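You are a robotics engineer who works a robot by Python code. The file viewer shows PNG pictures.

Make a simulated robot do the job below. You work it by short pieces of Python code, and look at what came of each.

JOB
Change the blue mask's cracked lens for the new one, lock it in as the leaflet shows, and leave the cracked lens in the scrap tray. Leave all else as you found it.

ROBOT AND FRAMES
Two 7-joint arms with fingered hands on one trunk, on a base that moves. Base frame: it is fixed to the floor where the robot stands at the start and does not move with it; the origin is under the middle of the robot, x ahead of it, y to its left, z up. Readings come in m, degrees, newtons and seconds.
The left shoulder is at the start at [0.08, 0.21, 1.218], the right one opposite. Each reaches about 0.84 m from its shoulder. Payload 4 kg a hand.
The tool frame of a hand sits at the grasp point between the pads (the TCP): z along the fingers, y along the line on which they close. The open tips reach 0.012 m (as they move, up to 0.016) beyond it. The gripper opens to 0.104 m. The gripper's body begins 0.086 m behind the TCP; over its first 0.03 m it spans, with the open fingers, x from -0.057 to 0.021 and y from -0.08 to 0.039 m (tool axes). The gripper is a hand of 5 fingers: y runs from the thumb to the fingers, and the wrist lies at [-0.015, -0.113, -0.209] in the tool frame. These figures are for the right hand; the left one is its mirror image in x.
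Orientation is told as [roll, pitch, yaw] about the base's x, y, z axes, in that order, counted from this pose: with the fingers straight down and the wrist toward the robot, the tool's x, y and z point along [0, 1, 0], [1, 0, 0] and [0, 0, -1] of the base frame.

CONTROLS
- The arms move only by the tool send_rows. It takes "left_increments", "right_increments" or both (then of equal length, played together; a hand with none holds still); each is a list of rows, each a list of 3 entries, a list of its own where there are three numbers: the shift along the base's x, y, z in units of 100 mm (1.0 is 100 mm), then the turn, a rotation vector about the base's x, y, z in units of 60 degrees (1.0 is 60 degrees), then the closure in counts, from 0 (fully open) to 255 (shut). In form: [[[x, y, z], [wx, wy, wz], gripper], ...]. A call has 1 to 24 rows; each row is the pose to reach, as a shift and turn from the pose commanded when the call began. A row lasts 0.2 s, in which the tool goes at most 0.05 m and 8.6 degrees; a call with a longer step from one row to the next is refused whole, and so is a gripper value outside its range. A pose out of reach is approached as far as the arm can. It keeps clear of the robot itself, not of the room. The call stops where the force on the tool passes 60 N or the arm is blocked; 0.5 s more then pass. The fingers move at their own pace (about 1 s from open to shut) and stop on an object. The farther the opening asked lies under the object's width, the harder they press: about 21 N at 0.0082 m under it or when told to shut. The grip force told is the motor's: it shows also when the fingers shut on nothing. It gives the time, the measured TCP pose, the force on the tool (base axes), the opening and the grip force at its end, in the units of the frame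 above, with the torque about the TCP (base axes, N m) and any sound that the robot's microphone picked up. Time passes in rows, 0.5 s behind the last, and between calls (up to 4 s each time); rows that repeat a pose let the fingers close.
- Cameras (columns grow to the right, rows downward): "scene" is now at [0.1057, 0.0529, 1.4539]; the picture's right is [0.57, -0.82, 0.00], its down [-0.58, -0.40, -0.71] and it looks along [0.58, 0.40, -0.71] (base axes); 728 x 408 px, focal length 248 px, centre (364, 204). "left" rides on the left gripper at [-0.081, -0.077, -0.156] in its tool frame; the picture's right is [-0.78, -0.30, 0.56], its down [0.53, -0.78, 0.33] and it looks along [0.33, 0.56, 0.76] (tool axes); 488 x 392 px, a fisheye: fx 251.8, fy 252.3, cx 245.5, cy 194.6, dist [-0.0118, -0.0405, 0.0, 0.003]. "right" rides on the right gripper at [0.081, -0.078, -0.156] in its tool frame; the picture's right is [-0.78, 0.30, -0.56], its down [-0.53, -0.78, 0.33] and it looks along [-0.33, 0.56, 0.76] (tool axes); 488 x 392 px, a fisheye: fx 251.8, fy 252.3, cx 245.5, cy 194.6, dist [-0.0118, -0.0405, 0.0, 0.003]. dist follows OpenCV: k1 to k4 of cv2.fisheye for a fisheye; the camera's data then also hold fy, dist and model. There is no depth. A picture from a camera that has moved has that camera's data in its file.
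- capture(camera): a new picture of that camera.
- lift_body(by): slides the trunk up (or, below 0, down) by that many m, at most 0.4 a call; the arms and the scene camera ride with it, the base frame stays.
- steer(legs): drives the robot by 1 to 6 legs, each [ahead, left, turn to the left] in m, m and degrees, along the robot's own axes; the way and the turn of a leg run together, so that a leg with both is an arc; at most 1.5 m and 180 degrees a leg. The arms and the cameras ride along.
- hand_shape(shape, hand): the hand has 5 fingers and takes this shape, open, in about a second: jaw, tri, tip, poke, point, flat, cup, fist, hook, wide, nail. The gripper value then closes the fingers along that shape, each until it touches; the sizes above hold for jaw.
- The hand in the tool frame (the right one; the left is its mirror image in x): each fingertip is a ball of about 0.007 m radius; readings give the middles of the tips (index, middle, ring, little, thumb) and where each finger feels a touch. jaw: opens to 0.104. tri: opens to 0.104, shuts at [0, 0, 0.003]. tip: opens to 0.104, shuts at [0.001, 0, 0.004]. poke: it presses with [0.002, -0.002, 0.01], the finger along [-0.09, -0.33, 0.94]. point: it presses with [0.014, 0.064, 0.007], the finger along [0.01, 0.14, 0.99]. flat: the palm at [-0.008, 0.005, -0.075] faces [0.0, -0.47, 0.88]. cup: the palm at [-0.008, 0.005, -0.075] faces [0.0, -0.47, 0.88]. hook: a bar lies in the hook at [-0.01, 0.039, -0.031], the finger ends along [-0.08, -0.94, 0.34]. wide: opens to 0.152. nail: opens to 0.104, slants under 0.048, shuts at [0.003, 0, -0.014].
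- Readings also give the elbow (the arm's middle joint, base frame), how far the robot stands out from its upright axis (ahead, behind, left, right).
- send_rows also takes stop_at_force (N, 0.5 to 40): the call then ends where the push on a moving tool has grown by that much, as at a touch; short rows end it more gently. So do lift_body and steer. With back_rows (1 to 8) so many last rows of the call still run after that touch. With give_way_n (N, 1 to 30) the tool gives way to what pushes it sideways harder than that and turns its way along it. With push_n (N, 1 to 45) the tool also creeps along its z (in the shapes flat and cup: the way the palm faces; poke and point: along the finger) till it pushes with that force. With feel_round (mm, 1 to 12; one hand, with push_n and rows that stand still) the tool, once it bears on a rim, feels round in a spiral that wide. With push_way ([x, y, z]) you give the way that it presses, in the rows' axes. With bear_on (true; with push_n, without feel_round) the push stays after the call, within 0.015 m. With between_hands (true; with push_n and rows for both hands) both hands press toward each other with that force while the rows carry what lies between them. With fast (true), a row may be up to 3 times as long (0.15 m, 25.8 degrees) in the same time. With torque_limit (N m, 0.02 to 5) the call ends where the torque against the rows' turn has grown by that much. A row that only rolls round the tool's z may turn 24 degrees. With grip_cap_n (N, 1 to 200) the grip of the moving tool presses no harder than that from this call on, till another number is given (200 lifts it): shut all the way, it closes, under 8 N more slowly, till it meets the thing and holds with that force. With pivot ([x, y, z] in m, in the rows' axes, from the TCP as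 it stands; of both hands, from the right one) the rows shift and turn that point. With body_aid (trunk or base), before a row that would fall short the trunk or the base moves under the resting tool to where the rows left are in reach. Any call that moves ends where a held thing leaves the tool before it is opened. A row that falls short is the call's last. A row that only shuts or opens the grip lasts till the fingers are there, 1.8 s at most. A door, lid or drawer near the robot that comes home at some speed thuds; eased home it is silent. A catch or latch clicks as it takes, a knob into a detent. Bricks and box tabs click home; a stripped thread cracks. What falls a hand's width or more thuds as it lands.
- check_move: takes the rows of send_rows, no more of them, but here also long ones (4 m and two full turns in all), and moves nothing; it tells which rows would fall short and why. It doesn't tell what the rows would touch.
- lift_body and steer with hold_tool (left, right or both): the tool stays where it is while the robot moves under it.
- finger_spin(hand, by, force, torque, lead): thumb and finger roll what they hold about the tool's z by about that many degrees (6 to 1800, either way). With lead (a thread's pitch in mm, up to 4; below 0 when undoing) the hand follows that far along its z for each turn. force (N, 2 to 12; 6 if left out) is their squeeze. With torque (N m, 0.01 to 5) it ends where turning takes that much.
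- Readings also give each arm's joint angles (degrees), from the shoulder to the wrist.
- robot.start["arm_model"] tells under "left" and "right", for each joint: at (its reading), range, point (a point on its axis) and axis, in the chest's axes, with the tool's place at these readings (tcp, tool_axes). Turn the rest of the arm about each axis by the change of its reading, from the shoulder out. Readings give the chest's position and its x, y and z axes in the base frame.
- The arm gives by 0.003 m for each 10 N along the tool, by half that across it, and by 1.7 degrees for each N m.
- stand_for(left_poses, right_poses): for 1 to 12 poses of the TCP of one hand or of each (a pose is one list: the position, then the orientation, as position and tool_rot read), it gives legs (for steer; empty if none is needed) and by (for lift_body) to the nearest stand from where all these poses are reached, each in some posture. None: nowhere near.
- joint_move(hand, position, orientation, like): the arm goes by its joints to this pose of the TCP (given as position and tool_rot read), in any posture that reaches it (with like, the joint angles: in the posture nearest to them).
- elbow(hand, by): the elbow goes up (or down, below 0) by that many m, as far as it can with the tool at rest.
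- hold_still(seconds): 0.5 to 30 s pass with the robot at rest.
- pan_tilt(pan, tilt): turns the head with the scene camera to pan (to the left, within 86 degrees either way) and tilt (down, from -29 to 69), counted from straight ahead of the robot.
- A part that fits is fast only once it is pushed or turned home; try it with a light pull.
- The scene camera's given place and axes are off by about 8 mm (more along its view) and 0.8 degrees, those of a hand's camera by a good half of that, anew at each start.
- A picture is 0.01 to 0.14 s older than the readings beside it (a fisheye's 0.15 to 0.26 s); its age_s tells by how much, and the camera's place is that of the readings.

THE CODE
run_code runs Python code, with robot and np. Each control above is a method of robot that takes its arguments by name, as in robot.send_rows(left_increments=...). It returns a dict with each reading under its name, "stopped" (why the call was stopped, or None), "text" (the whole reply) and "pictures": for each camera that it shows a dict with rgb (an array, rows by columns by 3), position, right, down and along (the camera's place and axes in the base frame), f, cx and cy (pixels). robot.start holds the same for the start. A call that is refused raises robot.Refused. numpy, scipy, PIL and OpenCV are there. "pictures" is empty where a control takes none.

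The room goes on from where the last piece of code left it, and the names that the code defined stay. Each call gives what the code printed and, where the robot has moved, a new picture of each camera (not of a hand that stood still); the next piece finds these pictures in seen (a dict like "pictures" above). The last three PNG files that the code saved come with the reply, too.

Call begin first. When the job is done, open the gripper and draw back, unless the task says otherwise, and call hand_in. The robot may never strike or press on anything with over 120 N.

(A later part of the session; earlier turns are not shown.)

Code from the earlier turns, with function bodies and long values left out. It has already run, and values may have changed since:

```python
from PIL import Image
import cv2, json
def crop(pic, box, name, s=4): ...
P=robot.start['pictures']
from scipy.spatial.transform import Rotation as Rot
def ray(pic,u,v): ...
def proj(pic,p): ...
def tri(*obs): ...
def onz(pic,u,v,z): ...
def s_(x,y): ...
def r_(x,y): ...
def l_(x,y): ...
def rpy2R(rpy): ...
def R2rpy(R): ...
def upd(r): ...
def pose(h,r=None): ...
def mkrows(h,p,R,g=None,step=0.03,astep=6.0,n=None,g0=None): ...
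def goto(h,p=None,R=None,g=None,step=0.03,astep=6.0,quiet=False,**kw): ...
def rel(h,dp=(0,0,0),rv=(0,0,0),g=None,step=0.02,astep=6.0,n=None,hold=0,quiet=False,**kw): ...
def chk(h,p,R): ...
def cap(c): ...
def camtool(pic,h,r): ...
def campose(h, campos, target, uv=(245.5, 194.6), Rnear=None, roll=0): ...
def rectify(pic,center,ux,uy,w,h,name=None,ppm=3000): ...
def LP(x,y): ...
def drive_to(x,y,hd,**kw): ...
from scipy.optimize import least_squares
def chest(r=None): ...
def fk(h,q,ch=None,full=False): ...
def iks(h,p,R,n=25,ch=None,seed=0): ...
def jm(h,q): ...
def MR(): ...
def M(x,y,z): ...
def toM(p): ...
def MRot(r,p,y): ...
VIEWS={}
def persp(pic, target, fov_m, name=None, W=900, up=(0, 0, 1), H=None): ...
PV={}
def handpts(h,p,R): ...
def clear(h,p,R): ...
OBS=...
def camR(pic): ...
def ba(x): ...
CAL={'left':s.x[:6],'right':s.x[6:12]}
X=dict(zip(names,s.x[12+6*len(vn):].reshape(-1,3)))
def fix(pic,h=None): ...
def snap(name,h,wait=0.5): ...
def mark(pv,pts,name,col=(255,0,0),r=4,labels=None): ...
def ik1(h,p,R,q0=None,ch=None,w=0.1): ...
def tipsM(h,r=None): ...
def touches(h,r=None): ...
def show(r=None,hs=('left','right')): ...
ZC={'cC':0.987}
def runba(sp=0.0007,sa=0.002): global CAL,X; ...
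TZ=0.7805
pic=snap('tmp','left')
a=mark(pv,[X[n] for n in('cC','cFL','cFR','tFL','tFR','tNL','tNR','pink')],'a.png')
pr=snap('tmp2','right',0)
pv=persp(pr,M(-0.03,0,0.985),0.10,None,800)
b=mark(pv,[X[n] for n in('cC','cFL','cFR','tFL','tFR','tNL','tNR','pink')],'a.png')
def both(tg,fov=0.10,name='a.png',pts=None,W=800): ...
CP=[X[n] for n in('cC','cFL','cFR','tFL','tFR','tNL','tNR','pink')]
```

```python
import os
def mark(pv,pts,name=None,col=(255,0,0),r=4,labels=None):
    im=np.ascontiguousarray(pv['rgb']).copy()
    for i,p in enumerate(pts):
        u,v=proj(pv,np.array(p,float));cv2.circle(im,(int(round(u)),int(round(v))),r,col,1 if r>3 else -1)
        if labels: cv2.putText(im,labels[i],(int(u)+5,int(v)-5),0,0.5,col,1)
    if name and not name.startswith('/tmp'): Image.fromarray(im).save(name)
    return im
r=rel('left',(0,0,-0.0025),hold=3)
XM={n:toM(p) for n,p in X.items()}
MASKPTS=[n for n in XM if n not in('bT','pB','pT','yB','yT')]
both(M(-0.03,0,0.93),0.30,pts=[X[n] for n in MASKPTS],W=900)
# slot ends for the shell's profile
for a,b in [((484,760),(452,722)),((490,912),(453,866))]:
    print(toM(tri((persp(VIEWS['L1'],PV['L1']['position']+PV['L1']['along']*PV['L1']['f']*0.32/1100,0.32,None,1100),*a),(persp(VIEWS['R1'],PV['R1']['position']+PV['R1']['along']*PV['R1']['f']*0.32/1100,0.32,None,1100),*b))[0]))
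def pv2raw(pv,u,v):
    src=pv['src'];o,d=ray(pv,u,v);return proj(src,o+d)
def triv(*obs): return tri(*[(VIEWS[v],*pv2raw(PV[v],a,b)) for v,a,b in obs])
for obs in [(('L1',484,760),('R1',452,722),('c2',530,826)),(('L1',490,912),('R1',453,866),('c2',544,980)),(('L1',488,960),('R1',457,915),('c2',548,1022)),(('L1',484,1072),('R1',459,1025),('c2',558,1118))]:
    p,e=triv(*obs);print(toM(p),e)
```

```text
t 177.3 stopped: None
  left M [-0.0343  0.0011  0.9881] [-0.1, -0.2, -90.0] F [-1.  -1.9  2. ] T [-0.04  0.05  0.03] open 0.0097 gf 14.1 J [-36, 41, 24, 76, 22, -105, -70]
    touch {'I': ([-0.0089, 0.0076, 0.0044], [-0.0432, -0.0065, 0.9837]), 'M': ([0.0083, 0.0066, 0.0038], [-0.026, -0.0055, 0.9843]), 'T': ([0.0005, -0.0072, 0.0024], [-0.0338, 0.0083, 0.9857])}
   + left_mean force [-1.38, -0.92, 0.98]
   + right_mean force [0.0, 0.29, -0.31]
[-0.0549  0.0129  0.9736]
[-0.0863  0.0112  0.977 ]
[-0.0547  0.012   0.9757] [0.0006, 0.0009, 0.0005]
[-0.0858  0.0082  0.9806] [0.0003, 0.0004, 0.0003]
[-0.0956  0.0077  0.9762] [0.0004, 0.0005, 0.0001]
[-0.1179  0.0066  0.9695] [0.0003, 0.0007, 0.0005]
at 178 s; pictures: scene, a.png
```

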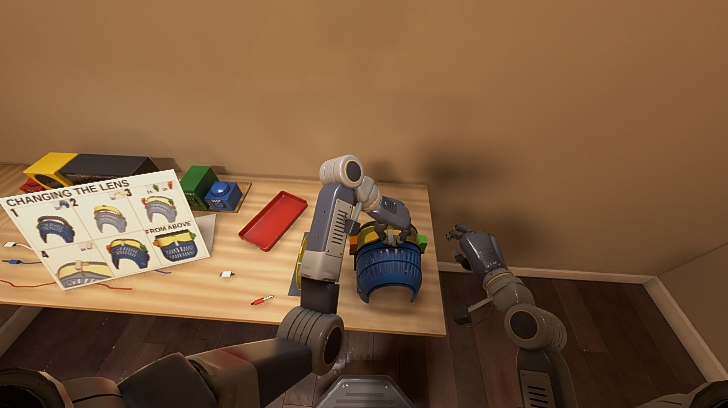

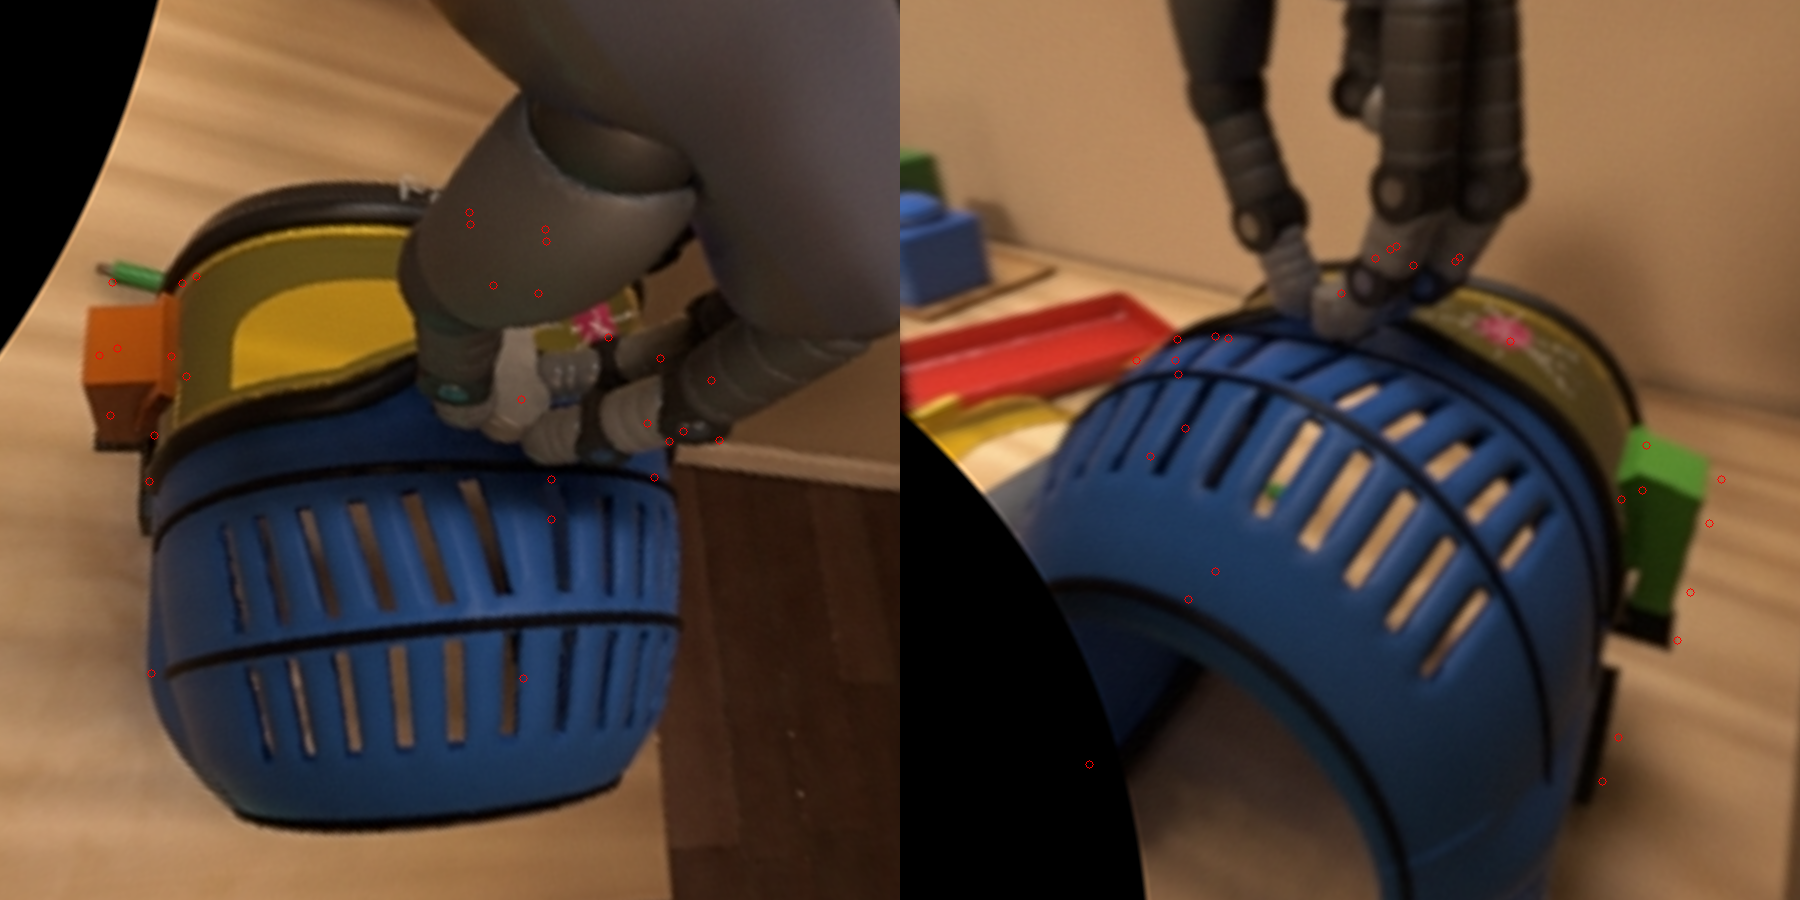

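```python
goto('right',M(-0.09,-0.19,1.02),MRot(0,-37,25),g=0)
r=upd(robot.hand_shape(shape='poke',hand='right'));print(r['right_fingertips'],r['right_opening'])
PK=np.array([0.002,-0.002,0.01])
for rpy in[(0,-38,35),(15,-38,25),(0,-45,20)]:
    R=MRot(*rpy);p=M(-0.080,-0.006,0.981)-R@PK
    print(rpy,ik1('right',p,R),(R@np.array([-0.09,-0.33,0.94])@MR()).round(2));print(toM(p+np.array(r['right_fingertips'])@R.T).round(3).tolist(), toM(p+R@[0.081,-0.078,-0.156]),toM(p+R@[0.023,0.041,-0.06]),toM(p+R@[0.021,0.039,-0.11]))
    chk('right',p+[0,0,0.015],R)
print(toM(r['left_elbow']))
```

```text
t 178.8 stopped: None
  right M [-0.0895 -0.191   1.0203] [-0.2, -37.1, 24.9] F [-0.2 -0.4 -0.3] T [-0.04 -0.03  0.03] open 0.1035 gf 0.1 J [-21, -29, 49, 122, 79, -50, -59]
[[0.0024, 0.0039, 0.0042], [-0.0087, -0.0032, -0.0411], [-0.0252, -0.0067, -0.052], [-0.0385, -0.0093, -0.0571], [0.0124, -0.0003, -0.0381]] 0.0001
(0, -38, 35) ('err 0.00 margin 27', [-10.0, -23.0, 4.0, 120.0, 49.0, -33.0, -49.0], [0.18, -0.03, 1.03]) [ 0.31  0.11 -0.94]
[[-0.079, -0.005, 0.989], [-0.1, -0.033, 1.02], [-0.099, -0.052, 1.027], [-0.095, -0.066, 1.029], [-0.109, -0.014, 1.02]] [-0.2581 -0.0343  1.065 ] [-0.0996  0.0059  1.0626] [-0.125  -0.0143  1.1008]
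every row is in reach
right fingertips at the last pose, as now bent (base frame): [[0.596, 0.256, 1.004], [0.581, 0.224, 1.036], [0.586, 0.206, 1.041], [0.593, 0.194, 1.043], [0.569, 0.242, 1.034]]
(15, -38, 25) ('err 0.00 margin 30', [-6.0, -22.0, 5.0, 117.0, 60.0, -37.0, -48.0], [0.18, -0.02, 1.03]) [ 0.22  0.27 -0.94]
[[-0.078, -0.006, 0.989], [-0.097, -0.04, 1.017], [-0.095, -0.06, 1.02], [-0.092, -0.074, 1.019], [-0.105, -0.02, 1.021]] [-0.2492 -0.0481  1.0767] [-0.091  -0.0087  1.065 ] [-0.1128 -0.0353  1.1015]
every row is in reach
right fingertips at the last pose, as now bent (base frame): [[0.597, 0.255, 1.004], [0.586, 0.218, 1.032], [0.592, 0.2, 1.034], [0.598, 0.188, 1.033], [0.574, 0.236, 1.035]]
(0, -45, 20) ('err 0.00 margin 29', [-3.0, -31.0, -14.0, 118.0, 7.0, -6.0, -14.0], [0.14, -0.03, 1.05]) [ 0.44  0.06 -0.9 ]
[[-0.08, -0.006, 0.989], [-0.111, -0.029, 1.016], [-0.115, -0.048, 1.022], [-0.116, -0.062, 1.023], [-0.114, -0.007, 1.016]] [-0.2678  0.0097  1.0446] [-0.1051  0.0072  1.0609] [-0.139  -0.0073  1.0948]
every row is in reach
right fingertips at the last pose, as now bent (base frame): [[0.596, 0.255, 1.004], [0.569, 0.226, 1.031], [0.569, 0.207, 1.036], [0.573, 0.194, 1.037], [0.563, 0.247, 1.031]]
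[-0.2886  0.1448  1.0563]
at 180 s; pictures: scene, right
```

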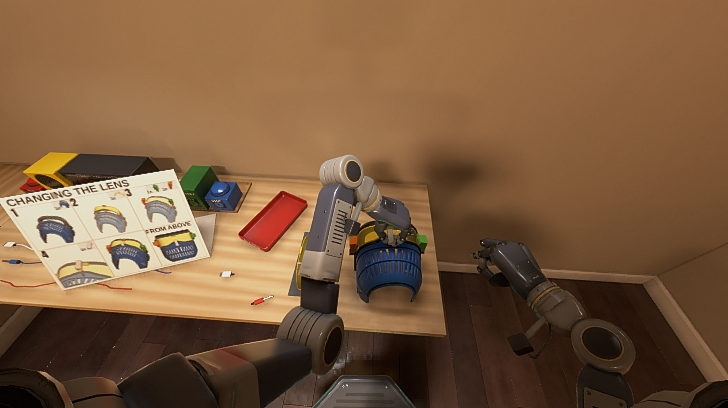

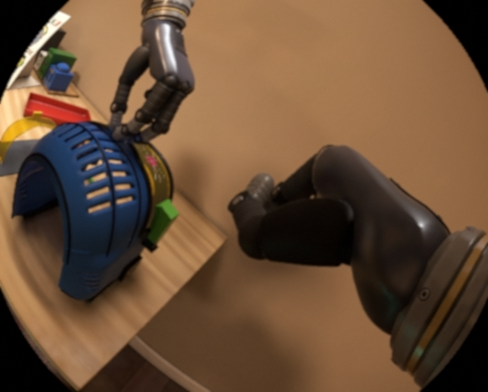

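```python
RP=MRot(0,-38,35)
goto('right',M(-0.105,-0.03,1.015)-RP@PK,RP)
goto('right',M(-0.077,-0.002,0.998)-RP@PK,RP,step=0.008,stop_at_force=5)
r=rel('right',(0,0,-0.025),step=0.0015,stop_at_force=3);print(tipsM('right')[0])
both(M(-0.05,0,0.985),0.16)
```

```text
t 182.7 stopped: None
  right M [-0.1048 -0.0327  1.0227] [-0.4, -38.0, 35.2] F [ 0.   0.7 -0.1] T [-0.01 -0.03 -0.02] open 0.0001 gf 0.0 J [-21, -29, 16, 129, 50, -34, -43]
t 184.8 stopped: None
  right M [-0.0813 -0.0065  1.0076] [0.3, -38.2, 34.8] F [0.4 0.2 0.5] T [-0.03 -0.03  0.02] open 0.0001 gf 0.1 J [-21, -22, 11, 123, 43, -32, -40]
t 188.3 stopped: stopped in row 15 (right hand): the force on the tool changed by as much as was asked; the commanded pose now 
  right M [-0.082  -0.0066  0.9913] [0.3, -38.2, 34.8] F [-0.8 -0.4  2. ] T [-0.   -0.01  0.  ] open 0.0001 gf 0.2 J [-23, -24, 12, 120, 47, -29, -43]
    touch {'I': ([0.0023, -0.0031, 0.0083], [-0.0811, -0.0031, 0.9829])}
[-0.0825 -0.005   0.9888]
at 189 s; pictures: scene, right, a.png
```

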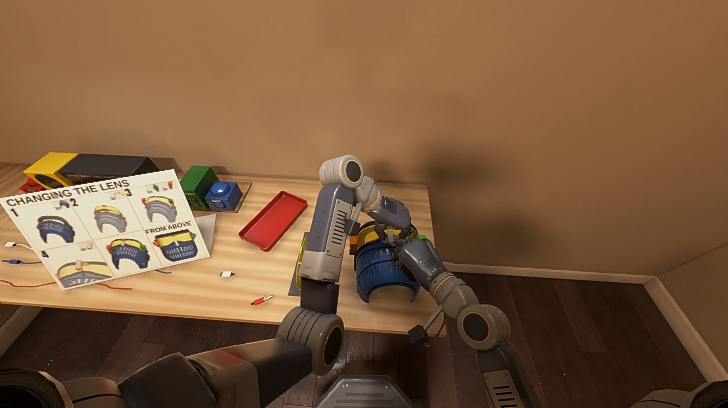

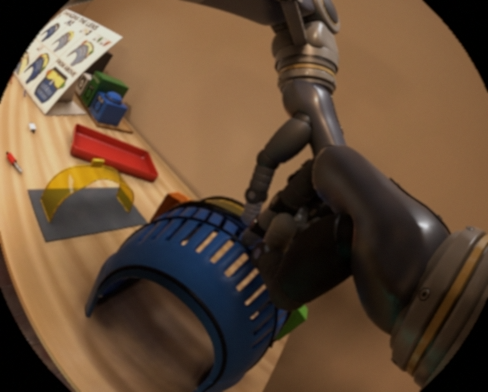

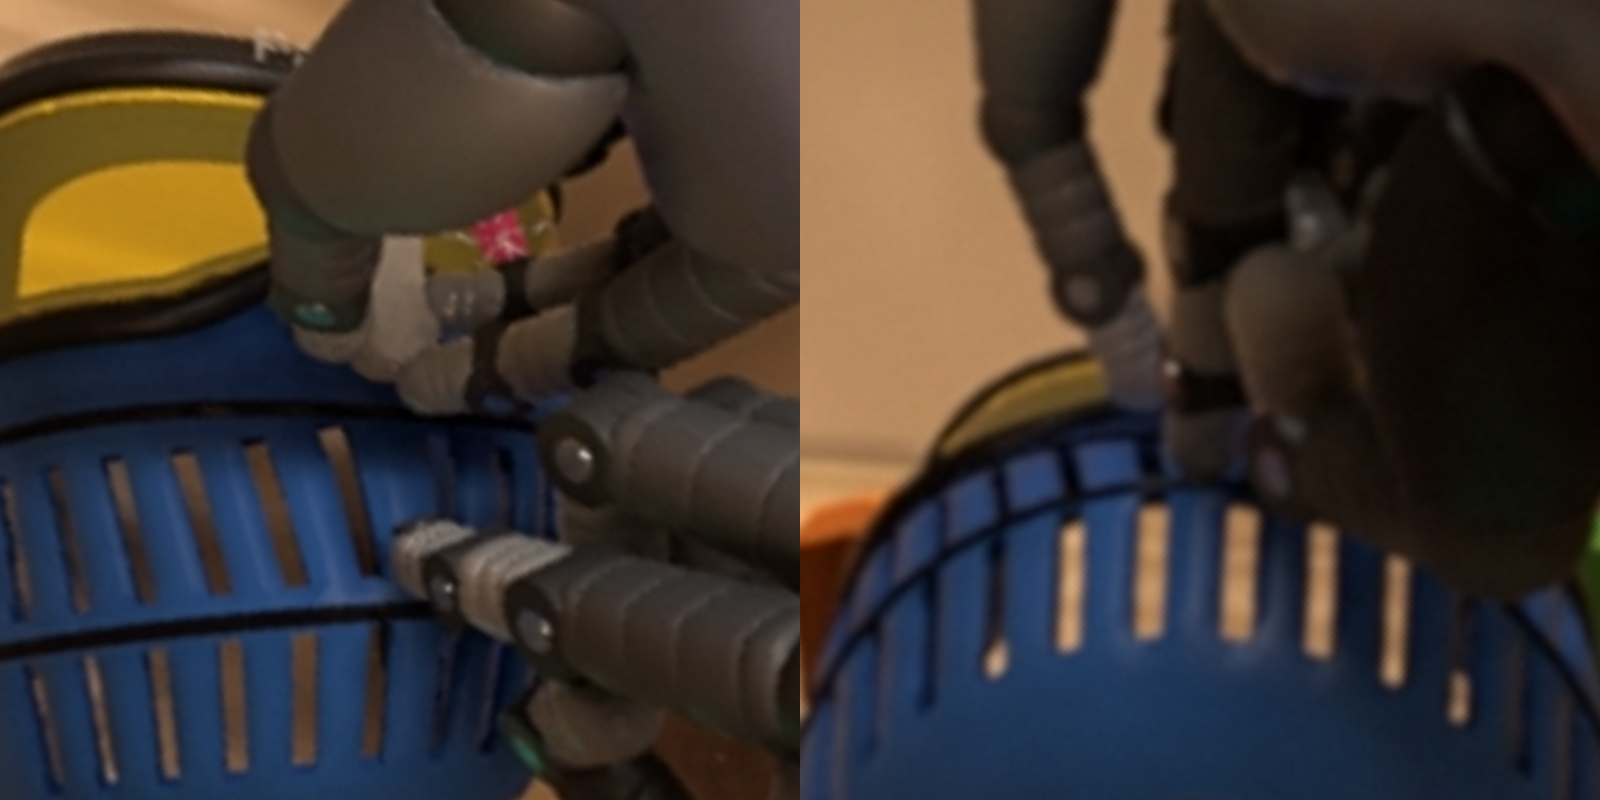

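```python
def Md(x,y,z): return MR()@np.array([x,y,z],float)
rel('right',Md(0,0,0.004),quiet=True);rel('right',Md(0.008,0.001,0),quiet=True)
r=rel('right',(0,0,-0.012),step=0.0015,stop_at_force=3)
r=rel('left',g=185,quiet=True)
r=rel('right',n=6,push_n=12,push_way=[0,0,-1],bear_on=True);show()
r=rel('left',Md(-0.001,0,-0.005),step=0.001,stop_at_force=3);print(tipsM('left')[[0,1,4]])
both(M(-0.05,0,0.985),0.16)
```

```text
t 191.8 stopped: stopped in row 5 (right hand): the force on the tool changed by as much as was asked (hand on the other arm); 
  right M [-0.0734 -0.0075  0.9903] [0.3, -38.4, 34.7] F [-2.7  0.1  1.4] T [ 0.03 -0.11 -0.06] open 0.0001 gf 0.1 J [-22, -22, 12, 119, 47, -30, -43]
    touch {'I': ([0.0025, -0.0035, 0.0072], [-0.0734, -0.0045, 0.9825]), 'R': ([-0.0308, 0.0315, -0.0305], [-0.0509, -0.0296, 1.0336])}
t 195.0 stopped: None
  right M [-0.0733 -0.0066  0.9857] [-0.1, -39.0, 34.9] F [-3.9 -0.5 11.4] T [-0.04 -0.15 -0.07] open 0.0001 gf 0.0 J [-23, -22, 13, 118, 49, -28, -46]
    touch {'I': ([0.0034, -0.0007, 0.0072], [-0.072, -0.0016, 0.9797]), 'R': ([-0.0353, 0.03, -0.0316], [-0.0503, -0.0336, 1.0292])}
   + left_mean force [3.8, 0.38, -2.16]
   + right_mean force [-4.65, -1.83, 8.53]
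   + right_still pressing with 12
t 195.0 stopped: None
  left M [-0.0347  0.0014  0.9882] [-0.6, 0.0, -89.6] F [ 3.3 -0.7 -2. ] T [0.1  0.07 0.12] open 0.0297 gf 0.1 J [-36, 41, 24, 76, 21, -105, -69]
    touch {'I': ([-0.0178, 0.035, -0.0407], [-0.0518, -0.0337, 1.0291])}
  right M [-0.0733 -0.0066  0.9857] [-0.1, -39.0, 34.9] F [-3.9 -0.5 11.4] T [-0.04 -0.15 -0.07] open 0.0001 gf 0.0 J [-23, -22, 13, 118, 49, -28, -46]
    touch {'I': ([0.0034, -0.0007, 0.0072], [-0.072, -0.0016, 0.9797]), 'R': ([-0.0353, 0.03, -0.0316], [-0.0503, -0.0336, 1.0292])}
   + left_mean force [3.8, 0.38, -2.16]
   + right_mean force [-4.65, -1.83, 8.53]
   + right_still pressing with 12
t 196.3 stopped: stopped in row 4 (left hand): the force on the tool changed by as much as was asked (hand on the other arm); t
  left M [-0.0351  0.0015  0.9862] [-0.6, -0.4, -89.5] F [ 3.3 -0.7  1.6] T [0.02 0.18 0.09] open 0.0302 gf 0.0 J [-36, 41, 24, 76, 21, -104, -69]
    touch {'I': ([-0.0178, 0.0361, -0.041], [-0.0521, -0.0345, 1.0276])}
   + right_still pressing with 12
[[-0.044  -0.0205  0.9835]
 [-0.0251 -0.0203  0.982 ]
 [-0.036   0.0239  0.9828]]
at 197 s; pictures: scene, right, left, a.png
```

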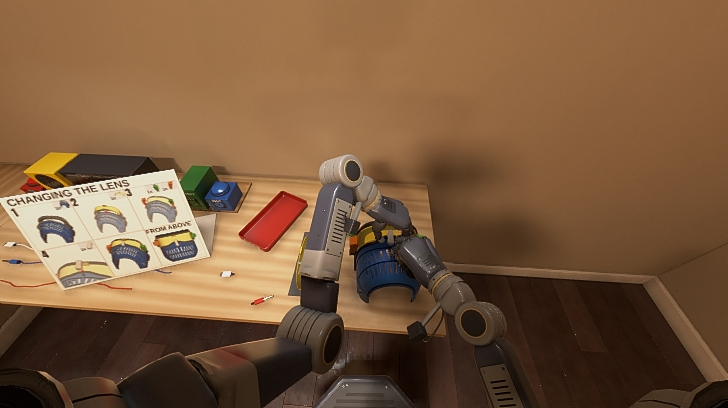

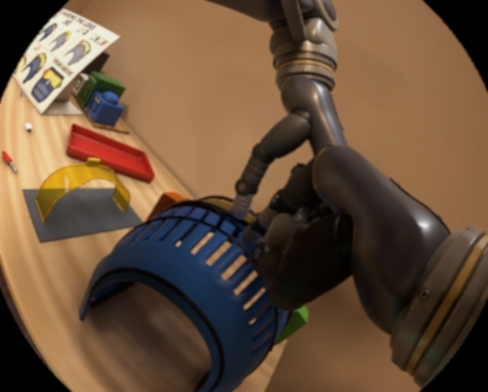

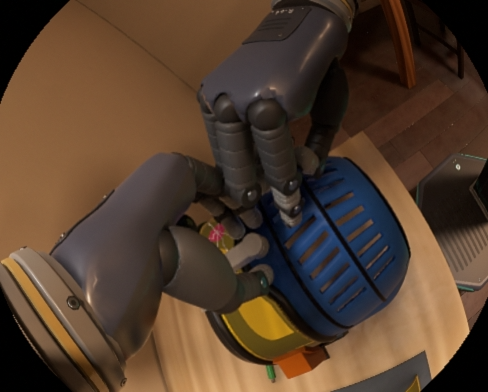

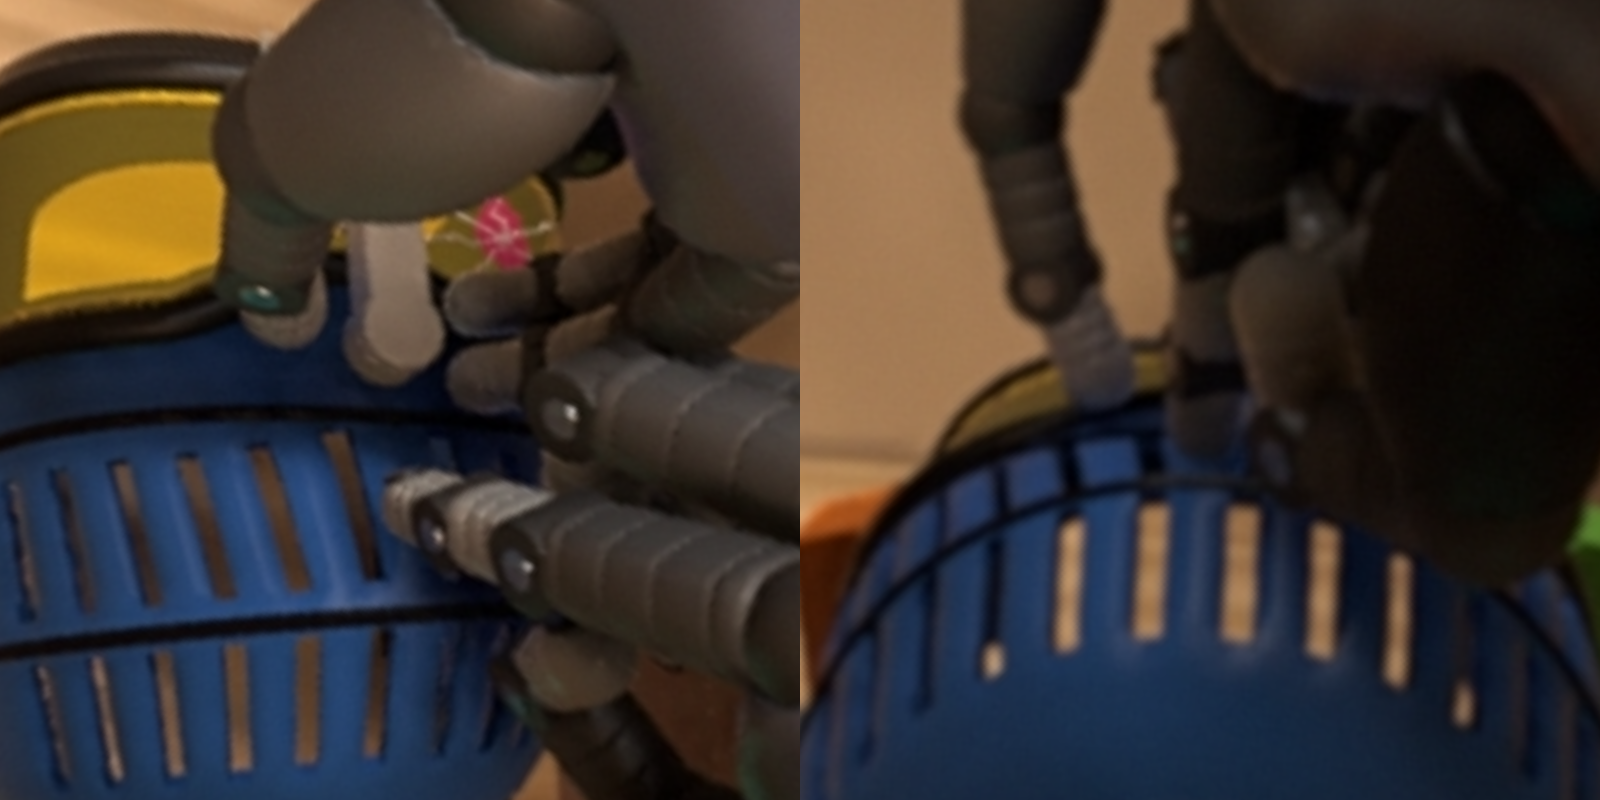

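```python
r=rel('right',Md(-0.008,0,0.010),step=0.003)
for rpy in[(0,-38,35),(12,-45,15),(15,-48,10),(10,-50,15)]:
    R=MRot(*rpy);p=M(-0.078,-0.002,0.980)-R@PK
    print(rpy,[toM(p+R@np.array(t)).round(3).tolist() for t in([-0.035,0.03,-0.031],[-0.05,0.03,-0.04],[0.081,-0.078,-0.156],[0.012,-0.03,-0.03],[0,-0.052,-0.06])],ik1('right',p,R)[:2])
```

```text
t 198.1 stopped: None
  right M [-0.0796 -0.0063  0.9911] [0.2, -38.4, 34.8] F [ 1.8 -0.3  2.9] T [ 0.03 -0.02  0.  ] open 0.0001 gf 0.0 J [-22, -23, 12, 120, 47, -29, -44]
    touch {'I': ([0.0032, -0.0058, 0.0061], [-0.082, -0.0041, 0.9827])}
(0, -38, 35) [[-0.057, -0.032, 1.032], [-0.053, -0.048, 1.039], [-0.256, -0.03, 1.064], [-0.122, -0.021, 0.994], [-0.144, -0.051, 1.004]] ('err 0.00 margin 28', [-11.0, -22.0, 4.0, 119.0, 48.0, -32.0, -48.0])
(12, -45, 15) [[-0.067, -0.045, 1.026], [-0.066, -0.062, 1.03], [-0.263, -0.007, 1.053], [-0.126, -0.013, 0.989], [-0.154, -0.04, 0.993]] ('err 0.00 margin 31', [-19.0, -29.0, 1.0, 116.0, 33.0, -6.0, -24.0])
(15, -48, 10) [[-0.071, -0.048, 1.024], [-0.071, -0.065, 1.027], [-0.266, -0.001, 1.044], [-0.126, -0.011, 0.987], [-0.157, -0.036, 0.988]] ('err 0.00 margin 33', [-18.0, -30.0, -2.0, 114.0, 31.0, 2.0, -22.0])
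(10, -50, 15) [[-0.072, -0.046, 1.026], [-0.072, -0.062, 1.03], [-0.269, -0.002, 1.036], [-0.127, -0.012, 0.985], [-0.156, -0.038, 0.986]] ('err 0.00 margin 34', [-22.0, -30.0, 0.0, 113.0, 20.0, 5.0, -14.0])
at 198 s; pictures: scene, right
```

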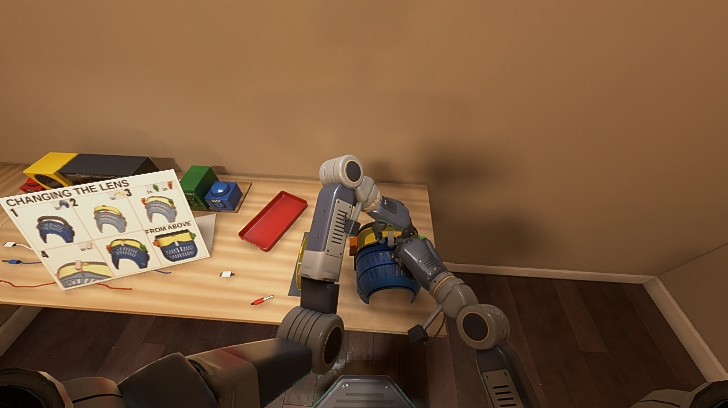

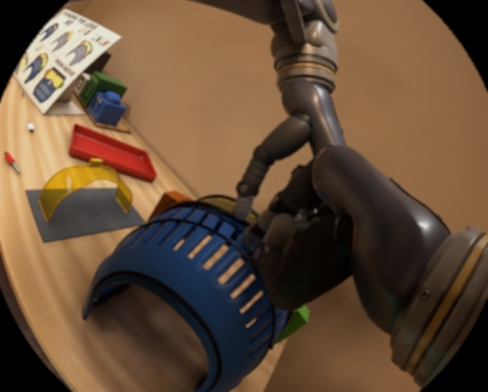

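```python
r=rel('right',Md(0,0,0.010),step=0.004,quiet=True)
RP=MRot(12,-45,15)
goto('right',M(-0.078,-0.002,0.992)-RP@PK,RP,astep=3)
r=rel('right',(0,0,-0.02),step=0.0015,stop_at_force=3)
r=rel('right',n=6,push_n=12,push_way=[0,0,-1],bear_on=True);show(r,('left',))
```

```text
t 201.1 stopped: None
  right M [-0.0832 -0.0058  1.0015] [11.8, -45.1, 15.2] F [-0.2  0.1 -0.7] T [-0.02 -0.04  0.01] open 0.0001 gf 0.0 J [-12, -29, -4, 119, 39, -10, -33]
t 203.7 stopped: stopped in row 11 (right hand): the force on the tool changed by as much as was asked; the commanded pose now 
  right M [-0.0833 -0.0063  0.9903] [11.8, -45.1, 15.3] F [-1.1  0.2  1.4] T [-0.   -0.01 -0.02] open 0.0001 gf 0.0 J [-16, -29, -1, 117, 41, -6, -33]
    touch {'I': ([0.0006, -0.0011, 0.0067], [-0.0802, -0.0034, 0.985])}
t 205.3 stopped: None
  right M [-0.0821 -0.0073  0.9879] [11.9, -45.7, 14.9] F [-2.7  0.3 12.2] T [ 0.04 -0.03  0.  ] open 0.0001 gf 0.0 J [-20, -29, 1, 116, 42, -5, -33]
    touch {'I': ([0.0007, -0.0013, 0.0061], [-0.0795, -0.0045, 0.9829])}
   + left_mean force [-0.03, 0.18, 0.24]
   + right_mean force [-2.69, -0.22, 9.0]
   + right_still pressing with 12
t 205.3 stopped: None
  left M [-0.0353  0.0024  0.9865] [-0.4, -0.3, -89.7] F [ 0.5  0.1 -0.2] T [-0.   -0.02 -0.02] open 0.0296 gf 0.0 J [-36, 41, 24, 76, 22, -104, -70]
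   + left_mean force [-0.03, 0.18, 0.24]
   + right_mean force [-2.69, -0.22, 9.0]
   + right_still pressing with 12
at 205 s; pictures: scene, right
```

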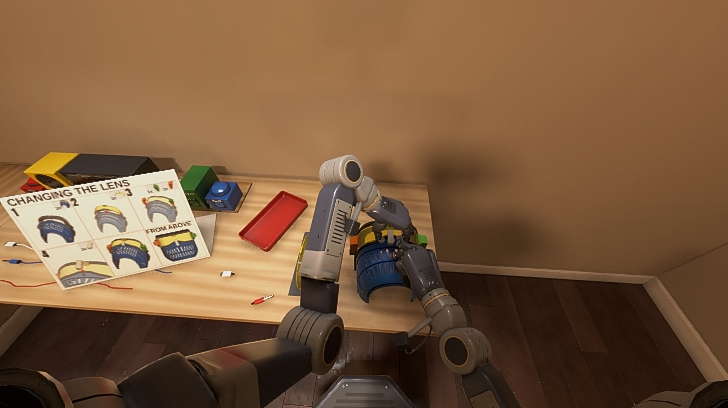

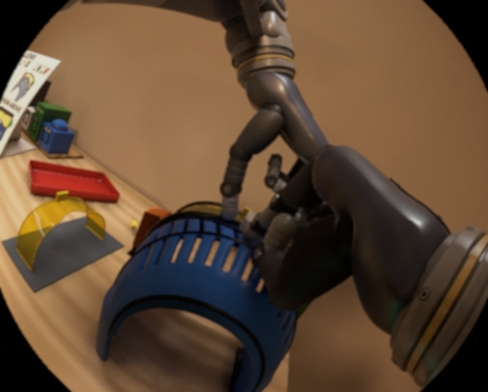

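```python
r=rel('left',Md(0.0,-0.0012,0.001),(0,0,4),quiet=True)
r=rel('left',(0,0,-0.006),step=0.001,stop_at_force=3)
r=rel('left',g=255,hold=2,grip_cap_n=25);show(r,('right',))
pic=snap('tmp','left');persp(pic,M(-0.04,0,0.98),0.12,'a.png',900);
```

```text
t 208.2 stopped: stopped in row 5 (left hand): the force on the tool changed by as much as was asked; the commanded pose now li
  left M [-0.0324 -0.0001  0.9858] [-0.4, -0.3, -85.8] F [ 0.6 -0.6  1.5] T [-0.07  0.02  0.03] open 0.0288 gf 0.0 J [-37, 40, 24, 78, 21, -103, -66]
    touch {'I': ([-0.0129, 0.0223, 0.0123], [-0.0437, -0.0233, 0.9737])}
   + right_still pressing with 12
t 210.3 stopped: None
  left M [-0.0373  0.0005  0.986 ] [-0.4, -0.3, -86.0] F [-1.8 -0.1  2.2] T [ 0.    0.   -0.04] open 0.0097 gf 21.2 J [-37, 40, 24, 78, 21, -103, -66]
    touch {'I': ([-0.005, 0.0062, 0.0053], [-0.0419, -0.006, 0.9808]), 'M': ([0.0099, 0.0074, 0.0032], [-0.0269, -0.0062, 0.9828]), 'T': ([0.0006, -0.0095, 0.0022], [-0.0374, 0.01, 0.9837])}
   + left_mean force [0.01, -0.68, 2.89]
   + right_mean force [-2.34, -0.52, 11.06]
   + right_still pressing with 12
t 210.3 stopped: None
  right M [-0.0837 -0.0066  0.9868] [11.9, -45.6, 14.9] F [-4.1 -0.6 12. ] T [ 0.04 -0.07  0.01] open 0.0001 gf 0.1 J [-20, -29, 1, 116, 42, -4, -33]
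    touch {'I': ([0.0016, 0.0012, 0.0071], [-0.0791, -0.0023, 0.983])}
   + left_mean force [0.01, -0.68, 2.89]
   + right_mean force [-2.34, -0.52, 11.06]
   + right_still pressing with 12
at 211 s; pictures: scene, left, a.png
```

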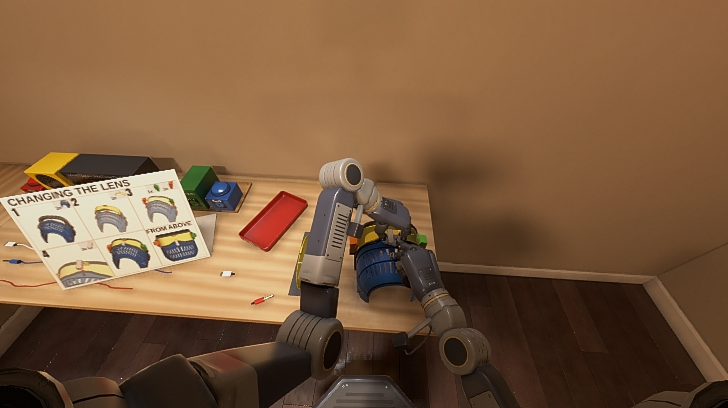

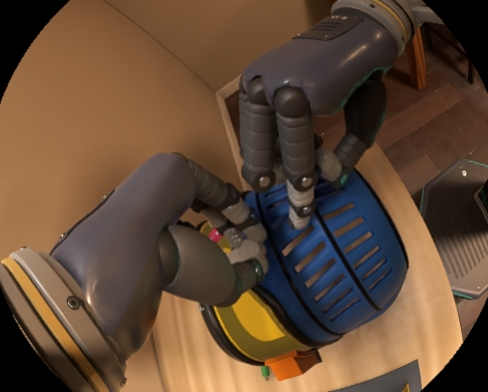

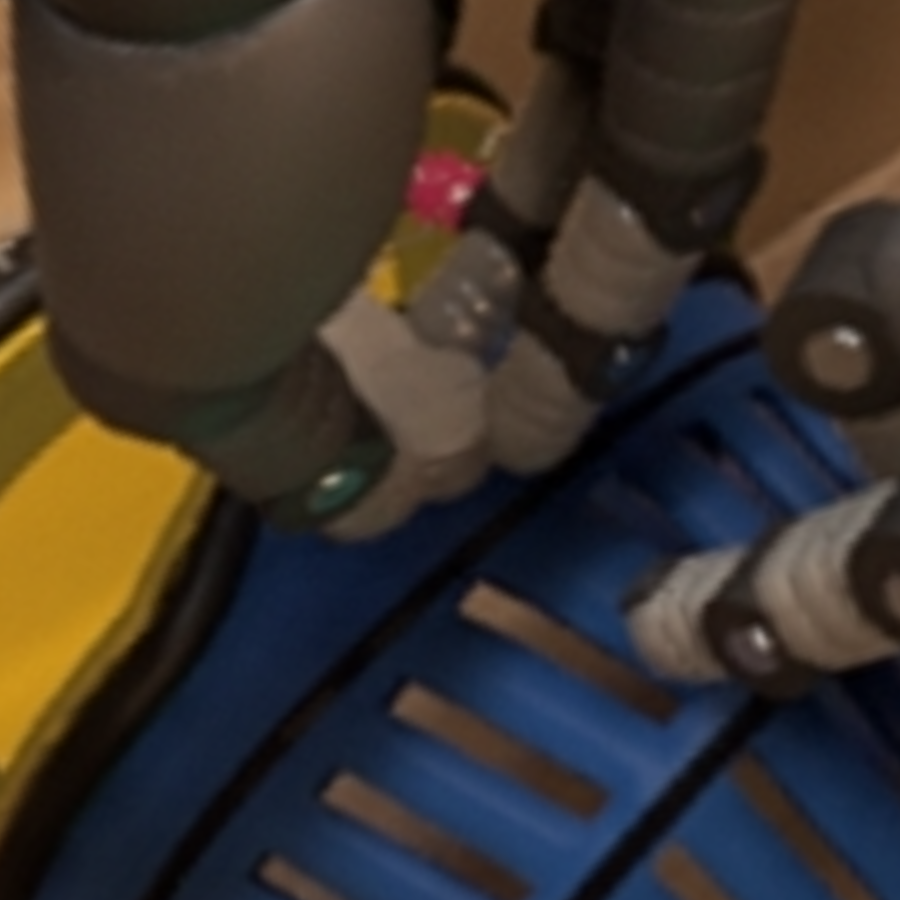

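```python
def brief(r,h):
    o='right' if h=='left' else 'left'
    f=r.get(h+'_mean force',r[h+'_force']);fo=r.get(o+'_mean force',r[o+'_force'])
    ex={k:v for k,v in r.items() if k not in robot.start and not any(s in k for s in('_touch','joints allow','mean force','still pressing','stopped in'))}
    print('M',toM(r[h+'_position']),'F',(np.array(f)@MR()).round(1),'T',(np.array(r[h+'_torque'])@MR()).round(2),'open',r[h+'_opening'],'gf',r[h+'_gripper_force'],'| other',toM(r[o+'_position']),(np.array(fo)@MR()).round(1),ex or '',r['stopped'] or '')
    return np.array(f)@MR()
for i in range(8):
    r=rel('left',(0,0,0.0012),hold=3,quiet=True);f=brief(r,'left')
    if f[2]<-11 or r['stopped']: break
print(touches('left'))
pic=snap('tmp','left');persp(pic,M(-0.04,0,0.98),0.12,'a.png',900);
```

```text
M [-0.0378  0.0016  0.9881] F [-1.3 -0.7  0.7] T [-0.01  0.   -0.01] open 0.0091 gf 15.1 | other [-0.0837 -0.0066  0.9868] [-3.9 -0.1 11.9]  
M [-0.0378  0.002   0.9883] F [-1.8 -0.5 -2. ] T [-0.04 -0.02 -0.02] open 0.0088 gf 21.0 | other [-0.0835 -0.0068  0.9868] [-3.3 -0.3 12.4]  
M [-0.0343  0.001   0.9878] F [-2.2  0.1 -3.7] T [0.   0.01 0.05] open 0.0078 gf 20.7 | other [-0.0822 -0.0065  0.9854] [-3.7 -0.2 12.8]  
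M [-0.0343  0.0012  0.9882] F [-1.3 -0.8 -7.2] T [-0.   -0.02  0.04] open 0.0078 gf 20.8 | other [-0.0821 -0.0066  0.9854] [-4.2 -0.  12.6]  
M [-0.0347  0.0011  0.9926] F [-0.5  0.2  0.4] T [-0.01 -0.03  0.02] open 0.0098 gf 14.7 | other [-0.0825 -0.0065  0.9853] [-3.5 -0.2 12.7] {'heard': 'pop'} 
M [-0.0353  0.0002  0.9935] F [ 0.2 -0.  -0.3] T [ 0.02 -0.05 -0.04] open 0.0098 gf 14.2 | other [-0.0825 -0.0065  0.9852] [-3.7 -0.1 12.1]  
M [-0.036   0.0009  0.9956] F [ 0.1 -0.1 -0. ] T [ 0.01  0.01 -0.01] open 0.0094 gf 18.6 | other [-0.0825 -0.0065  0.9852] [-3.8 -0.5 12.5]  
M [-0.0332  0.0003  0.9956] F [-0.3 -0.  -0.4] T [ 0.01 -0.01  0.01] open 0.008 gf 18.4 | other [-0.0824 -0.0065  0.9853] [-3.4 -0.2 12.4]  
{'I': ([-0.0056, 0.0041, 0.0051], [-0.0385, -0.0042, 0.9906]), 'M': ([0.0064, 0.0138, 0.0047], [-0.0258, -0.013, 0.9909]), 'T': ([0.0024, -0.0031, 0.0019], [-0.031, 0.0035, 0.9937])}
at 220 s; pictures: scene, left, a.png
```

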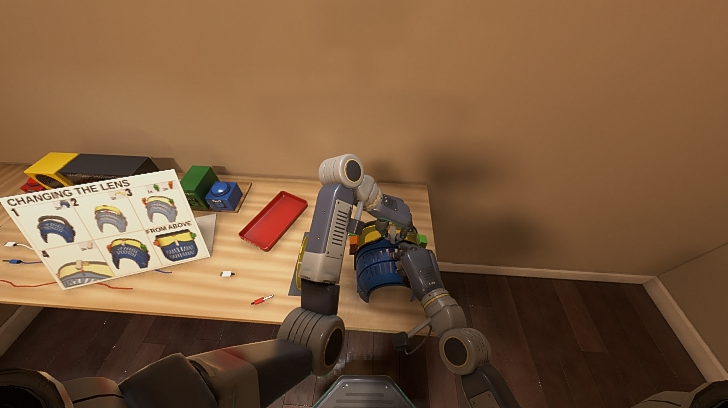

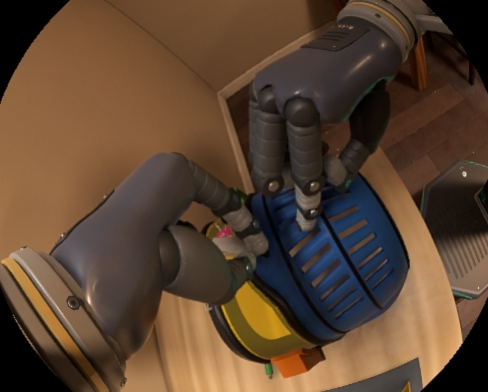

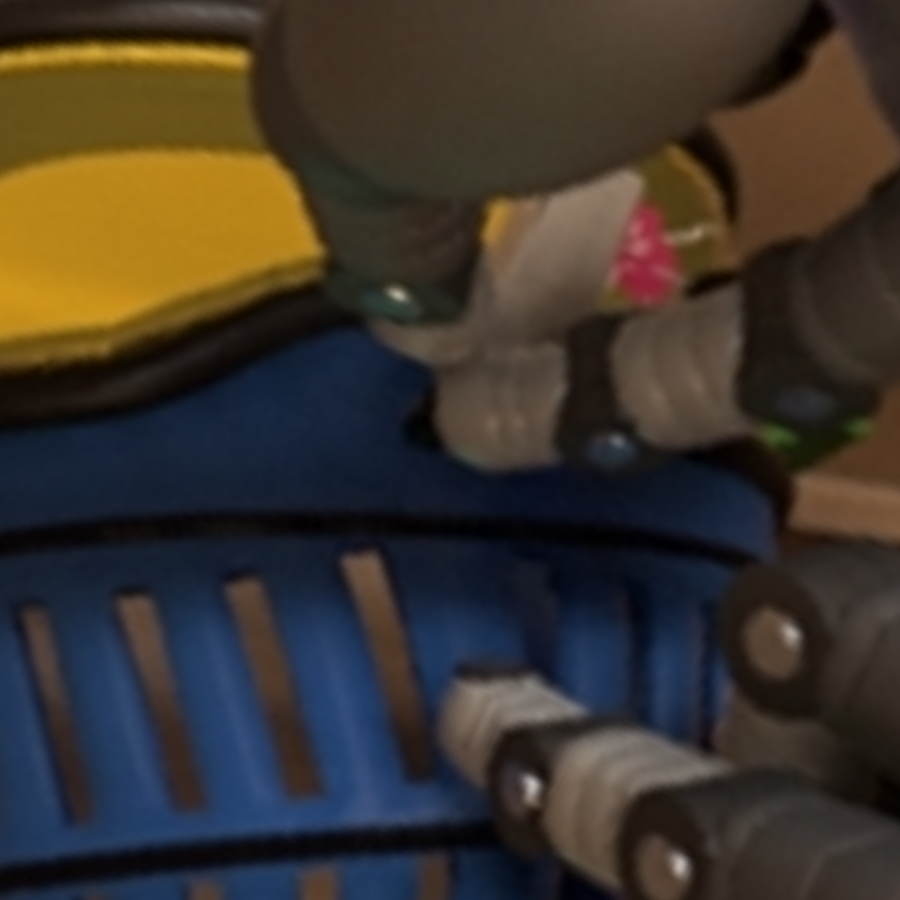

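```python
r=rel('left',n=3,grip_cap_n=6);print(r['left_fingertips'])
both(M(-0.03,0,0.99),0.12)
```

```text
t 220.9 stopped: None
  left M [-0.0332  0.0003  0.9956] [-0.4, -0.3, -85.8] F [-0.8  0.2 -0.2] T [-0.02 -0.02  0.01] open 0.0103 gf 5.7 J [-37, 41, 24, 78, 21, -104, -65]
    touch {'I': ([-0.0037, 0.0046, 0.0031], [-0.0365, -0.0046, 0.9926]), 'M': ([0.0079, 0.0091, 0.0037], [-0.0246, -0.0082, 0.9919]), 'T': ([0.0013, -0.0077, 0.0027], [-0.0325, 0.0081, 0.9929])}
   + left_mean force [-0.19, -0.01, -0.19]
   + right_mean force [-3.24, -0.8, 12.24]
   + right_still pressing with 12
[[-0.0087, 0.0084, 0.0035], [0.0083, 0.0119, 0.0042], [0.0259, -0.0032, -0.0656], [0.0369, -0.0048, -0.0707], [0.0003, -0.0146, 0.0025]]
at 221 s; pictures: scene, a.png
```

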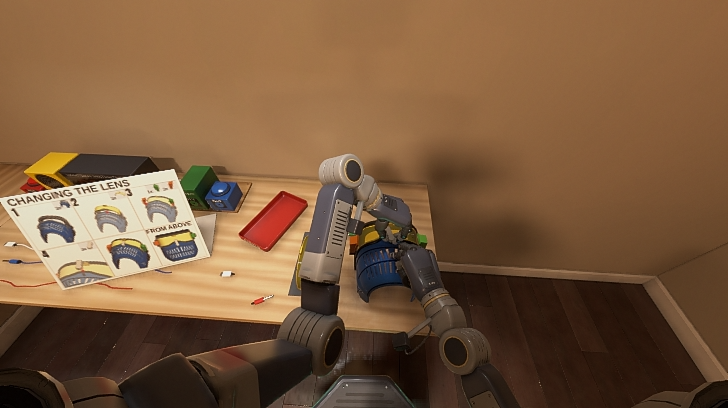

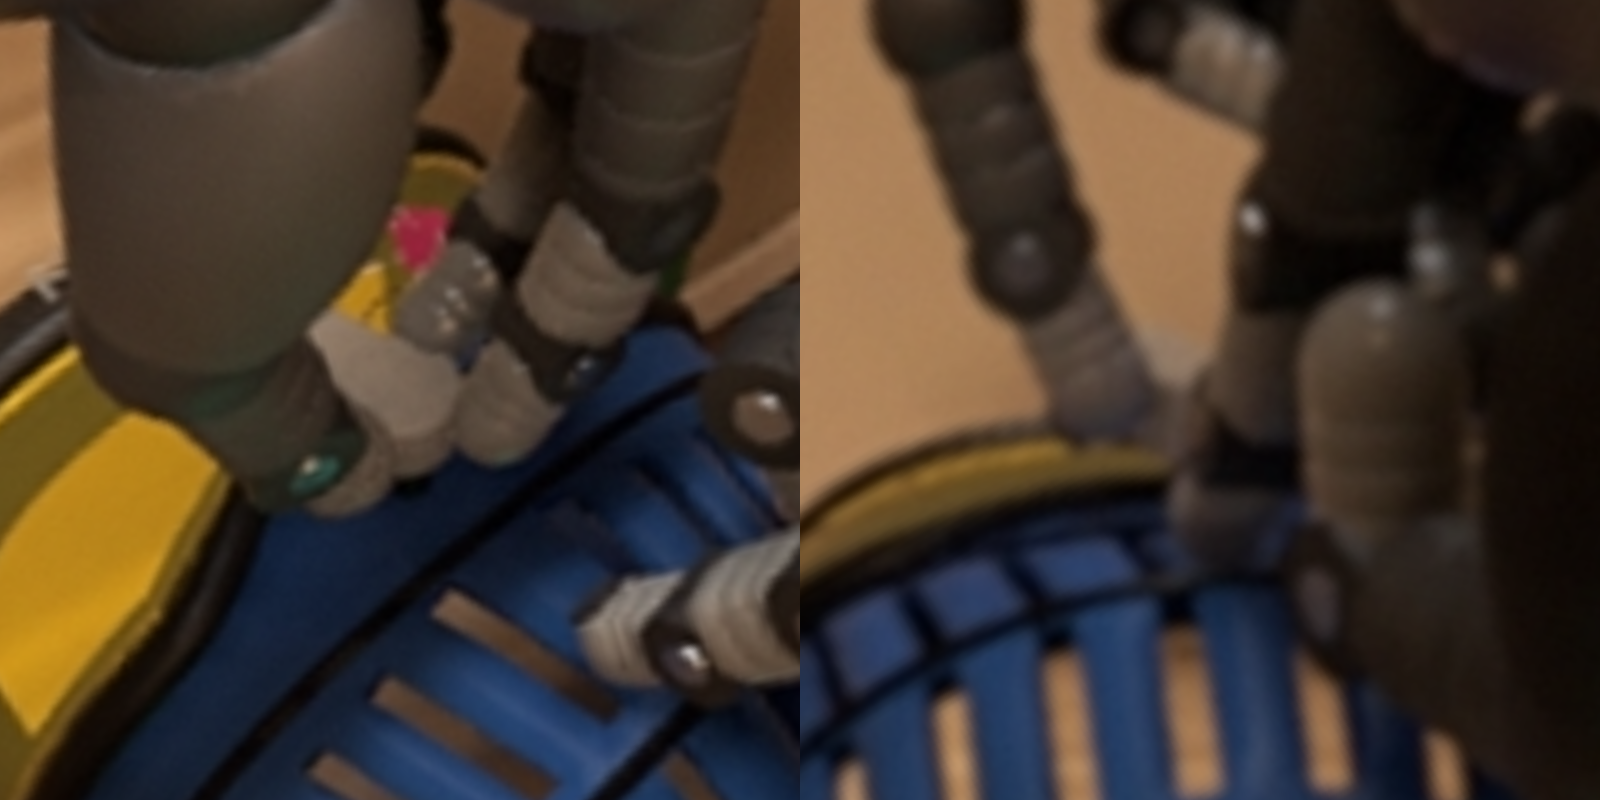

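```python
r=rel('left',(0,0,0.03),step=0.004)
r=rel('right',(0,0,0.016),step=0.003,quiet=True)
goto('right',M(-0.10,-0.10,1.03),RP)
def ortho(pic,x0,x1,y0,y1,z,ppm=1500,name=None,grid=0.05):
    c=M((x0+x1)/2,(y0+y1)/2,z);im=rectify(pic,c,Md(0,-1,0),Md(-1,0,0),y1-y0,x1-x0,None,ppm).copy()
    if grid:
        for x in np.arange(np.ceil(x0/grid)*grid,x1,grid):
            v=int((x1-x)*ppm);cv2.line(im,(0,v),(12,v),(255,255,255),1);cv2.putText(im,'%.2f'%x,(14,v+4),0,0.4,(255,255,255),1)
            for y in np.arange(np.ceil(y0/grid)*grid,y1,grid):
                u=int((y1-y)*ppm);cv2.circle(im,(u,v),1,(0,255,255),-1)
        for y in np.arange(np.ceil(y0/grid)*grid,y1,grid):
            u=int((y1-y)*ppm);cv2.putText(im,'%.2f'%y,(u-14,12),0,0.4,(255,255,255),1)
    if name: Image.fromarray(im).save(name)
    return im
ortho(VIEWS['L6'],-0.25,0.42,-0.05,0.65,TZ,1600,'a.png')
ortho(fix(dict(P['right'],h='right')),-0.25,0.42,-0.25,0.45,TZ,1400,'b.png');
both(M(-0.03,0,1.0),0.14,'c.png')
```

```text
t 223.3 stopped: None
  left M [-0.0347  0.0026  1.0246] [-0.4, -0.3, -85.8] F [0.1 0.2 0.2] T [ 0.01  0.01 -0.01] open 0.0105 gf 6.4 J [-36, 44, 23, 80, 20, -108, -63]
    touch {'I': ([-0.0036, 0.0046, 0.0024], [-0.038, -0.0023, 1.0222]), 'M': ([0.0071, 0.0077, 0.004], [-0.0271, -0.0046, 1.0206]), 'T': ([0.001, -0.0094, 0.0031], [-0.0345, 0.012, 1.0214])}
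   + right_still pressing with 12
t 226.5 stopped: None
  right M [-0.1017 -0.1002  1.0287] [12.0, -44.9, 15.2] F [ 0.8 -0.3  1.3] T [-0.03 -0.01  0.01] open 0.0001 gf 0.2 J [-49, -50, 33, 126, 62, 1, -28]
at 227 s; pictures: scene, right, left, a.png, b.png, c.png
```

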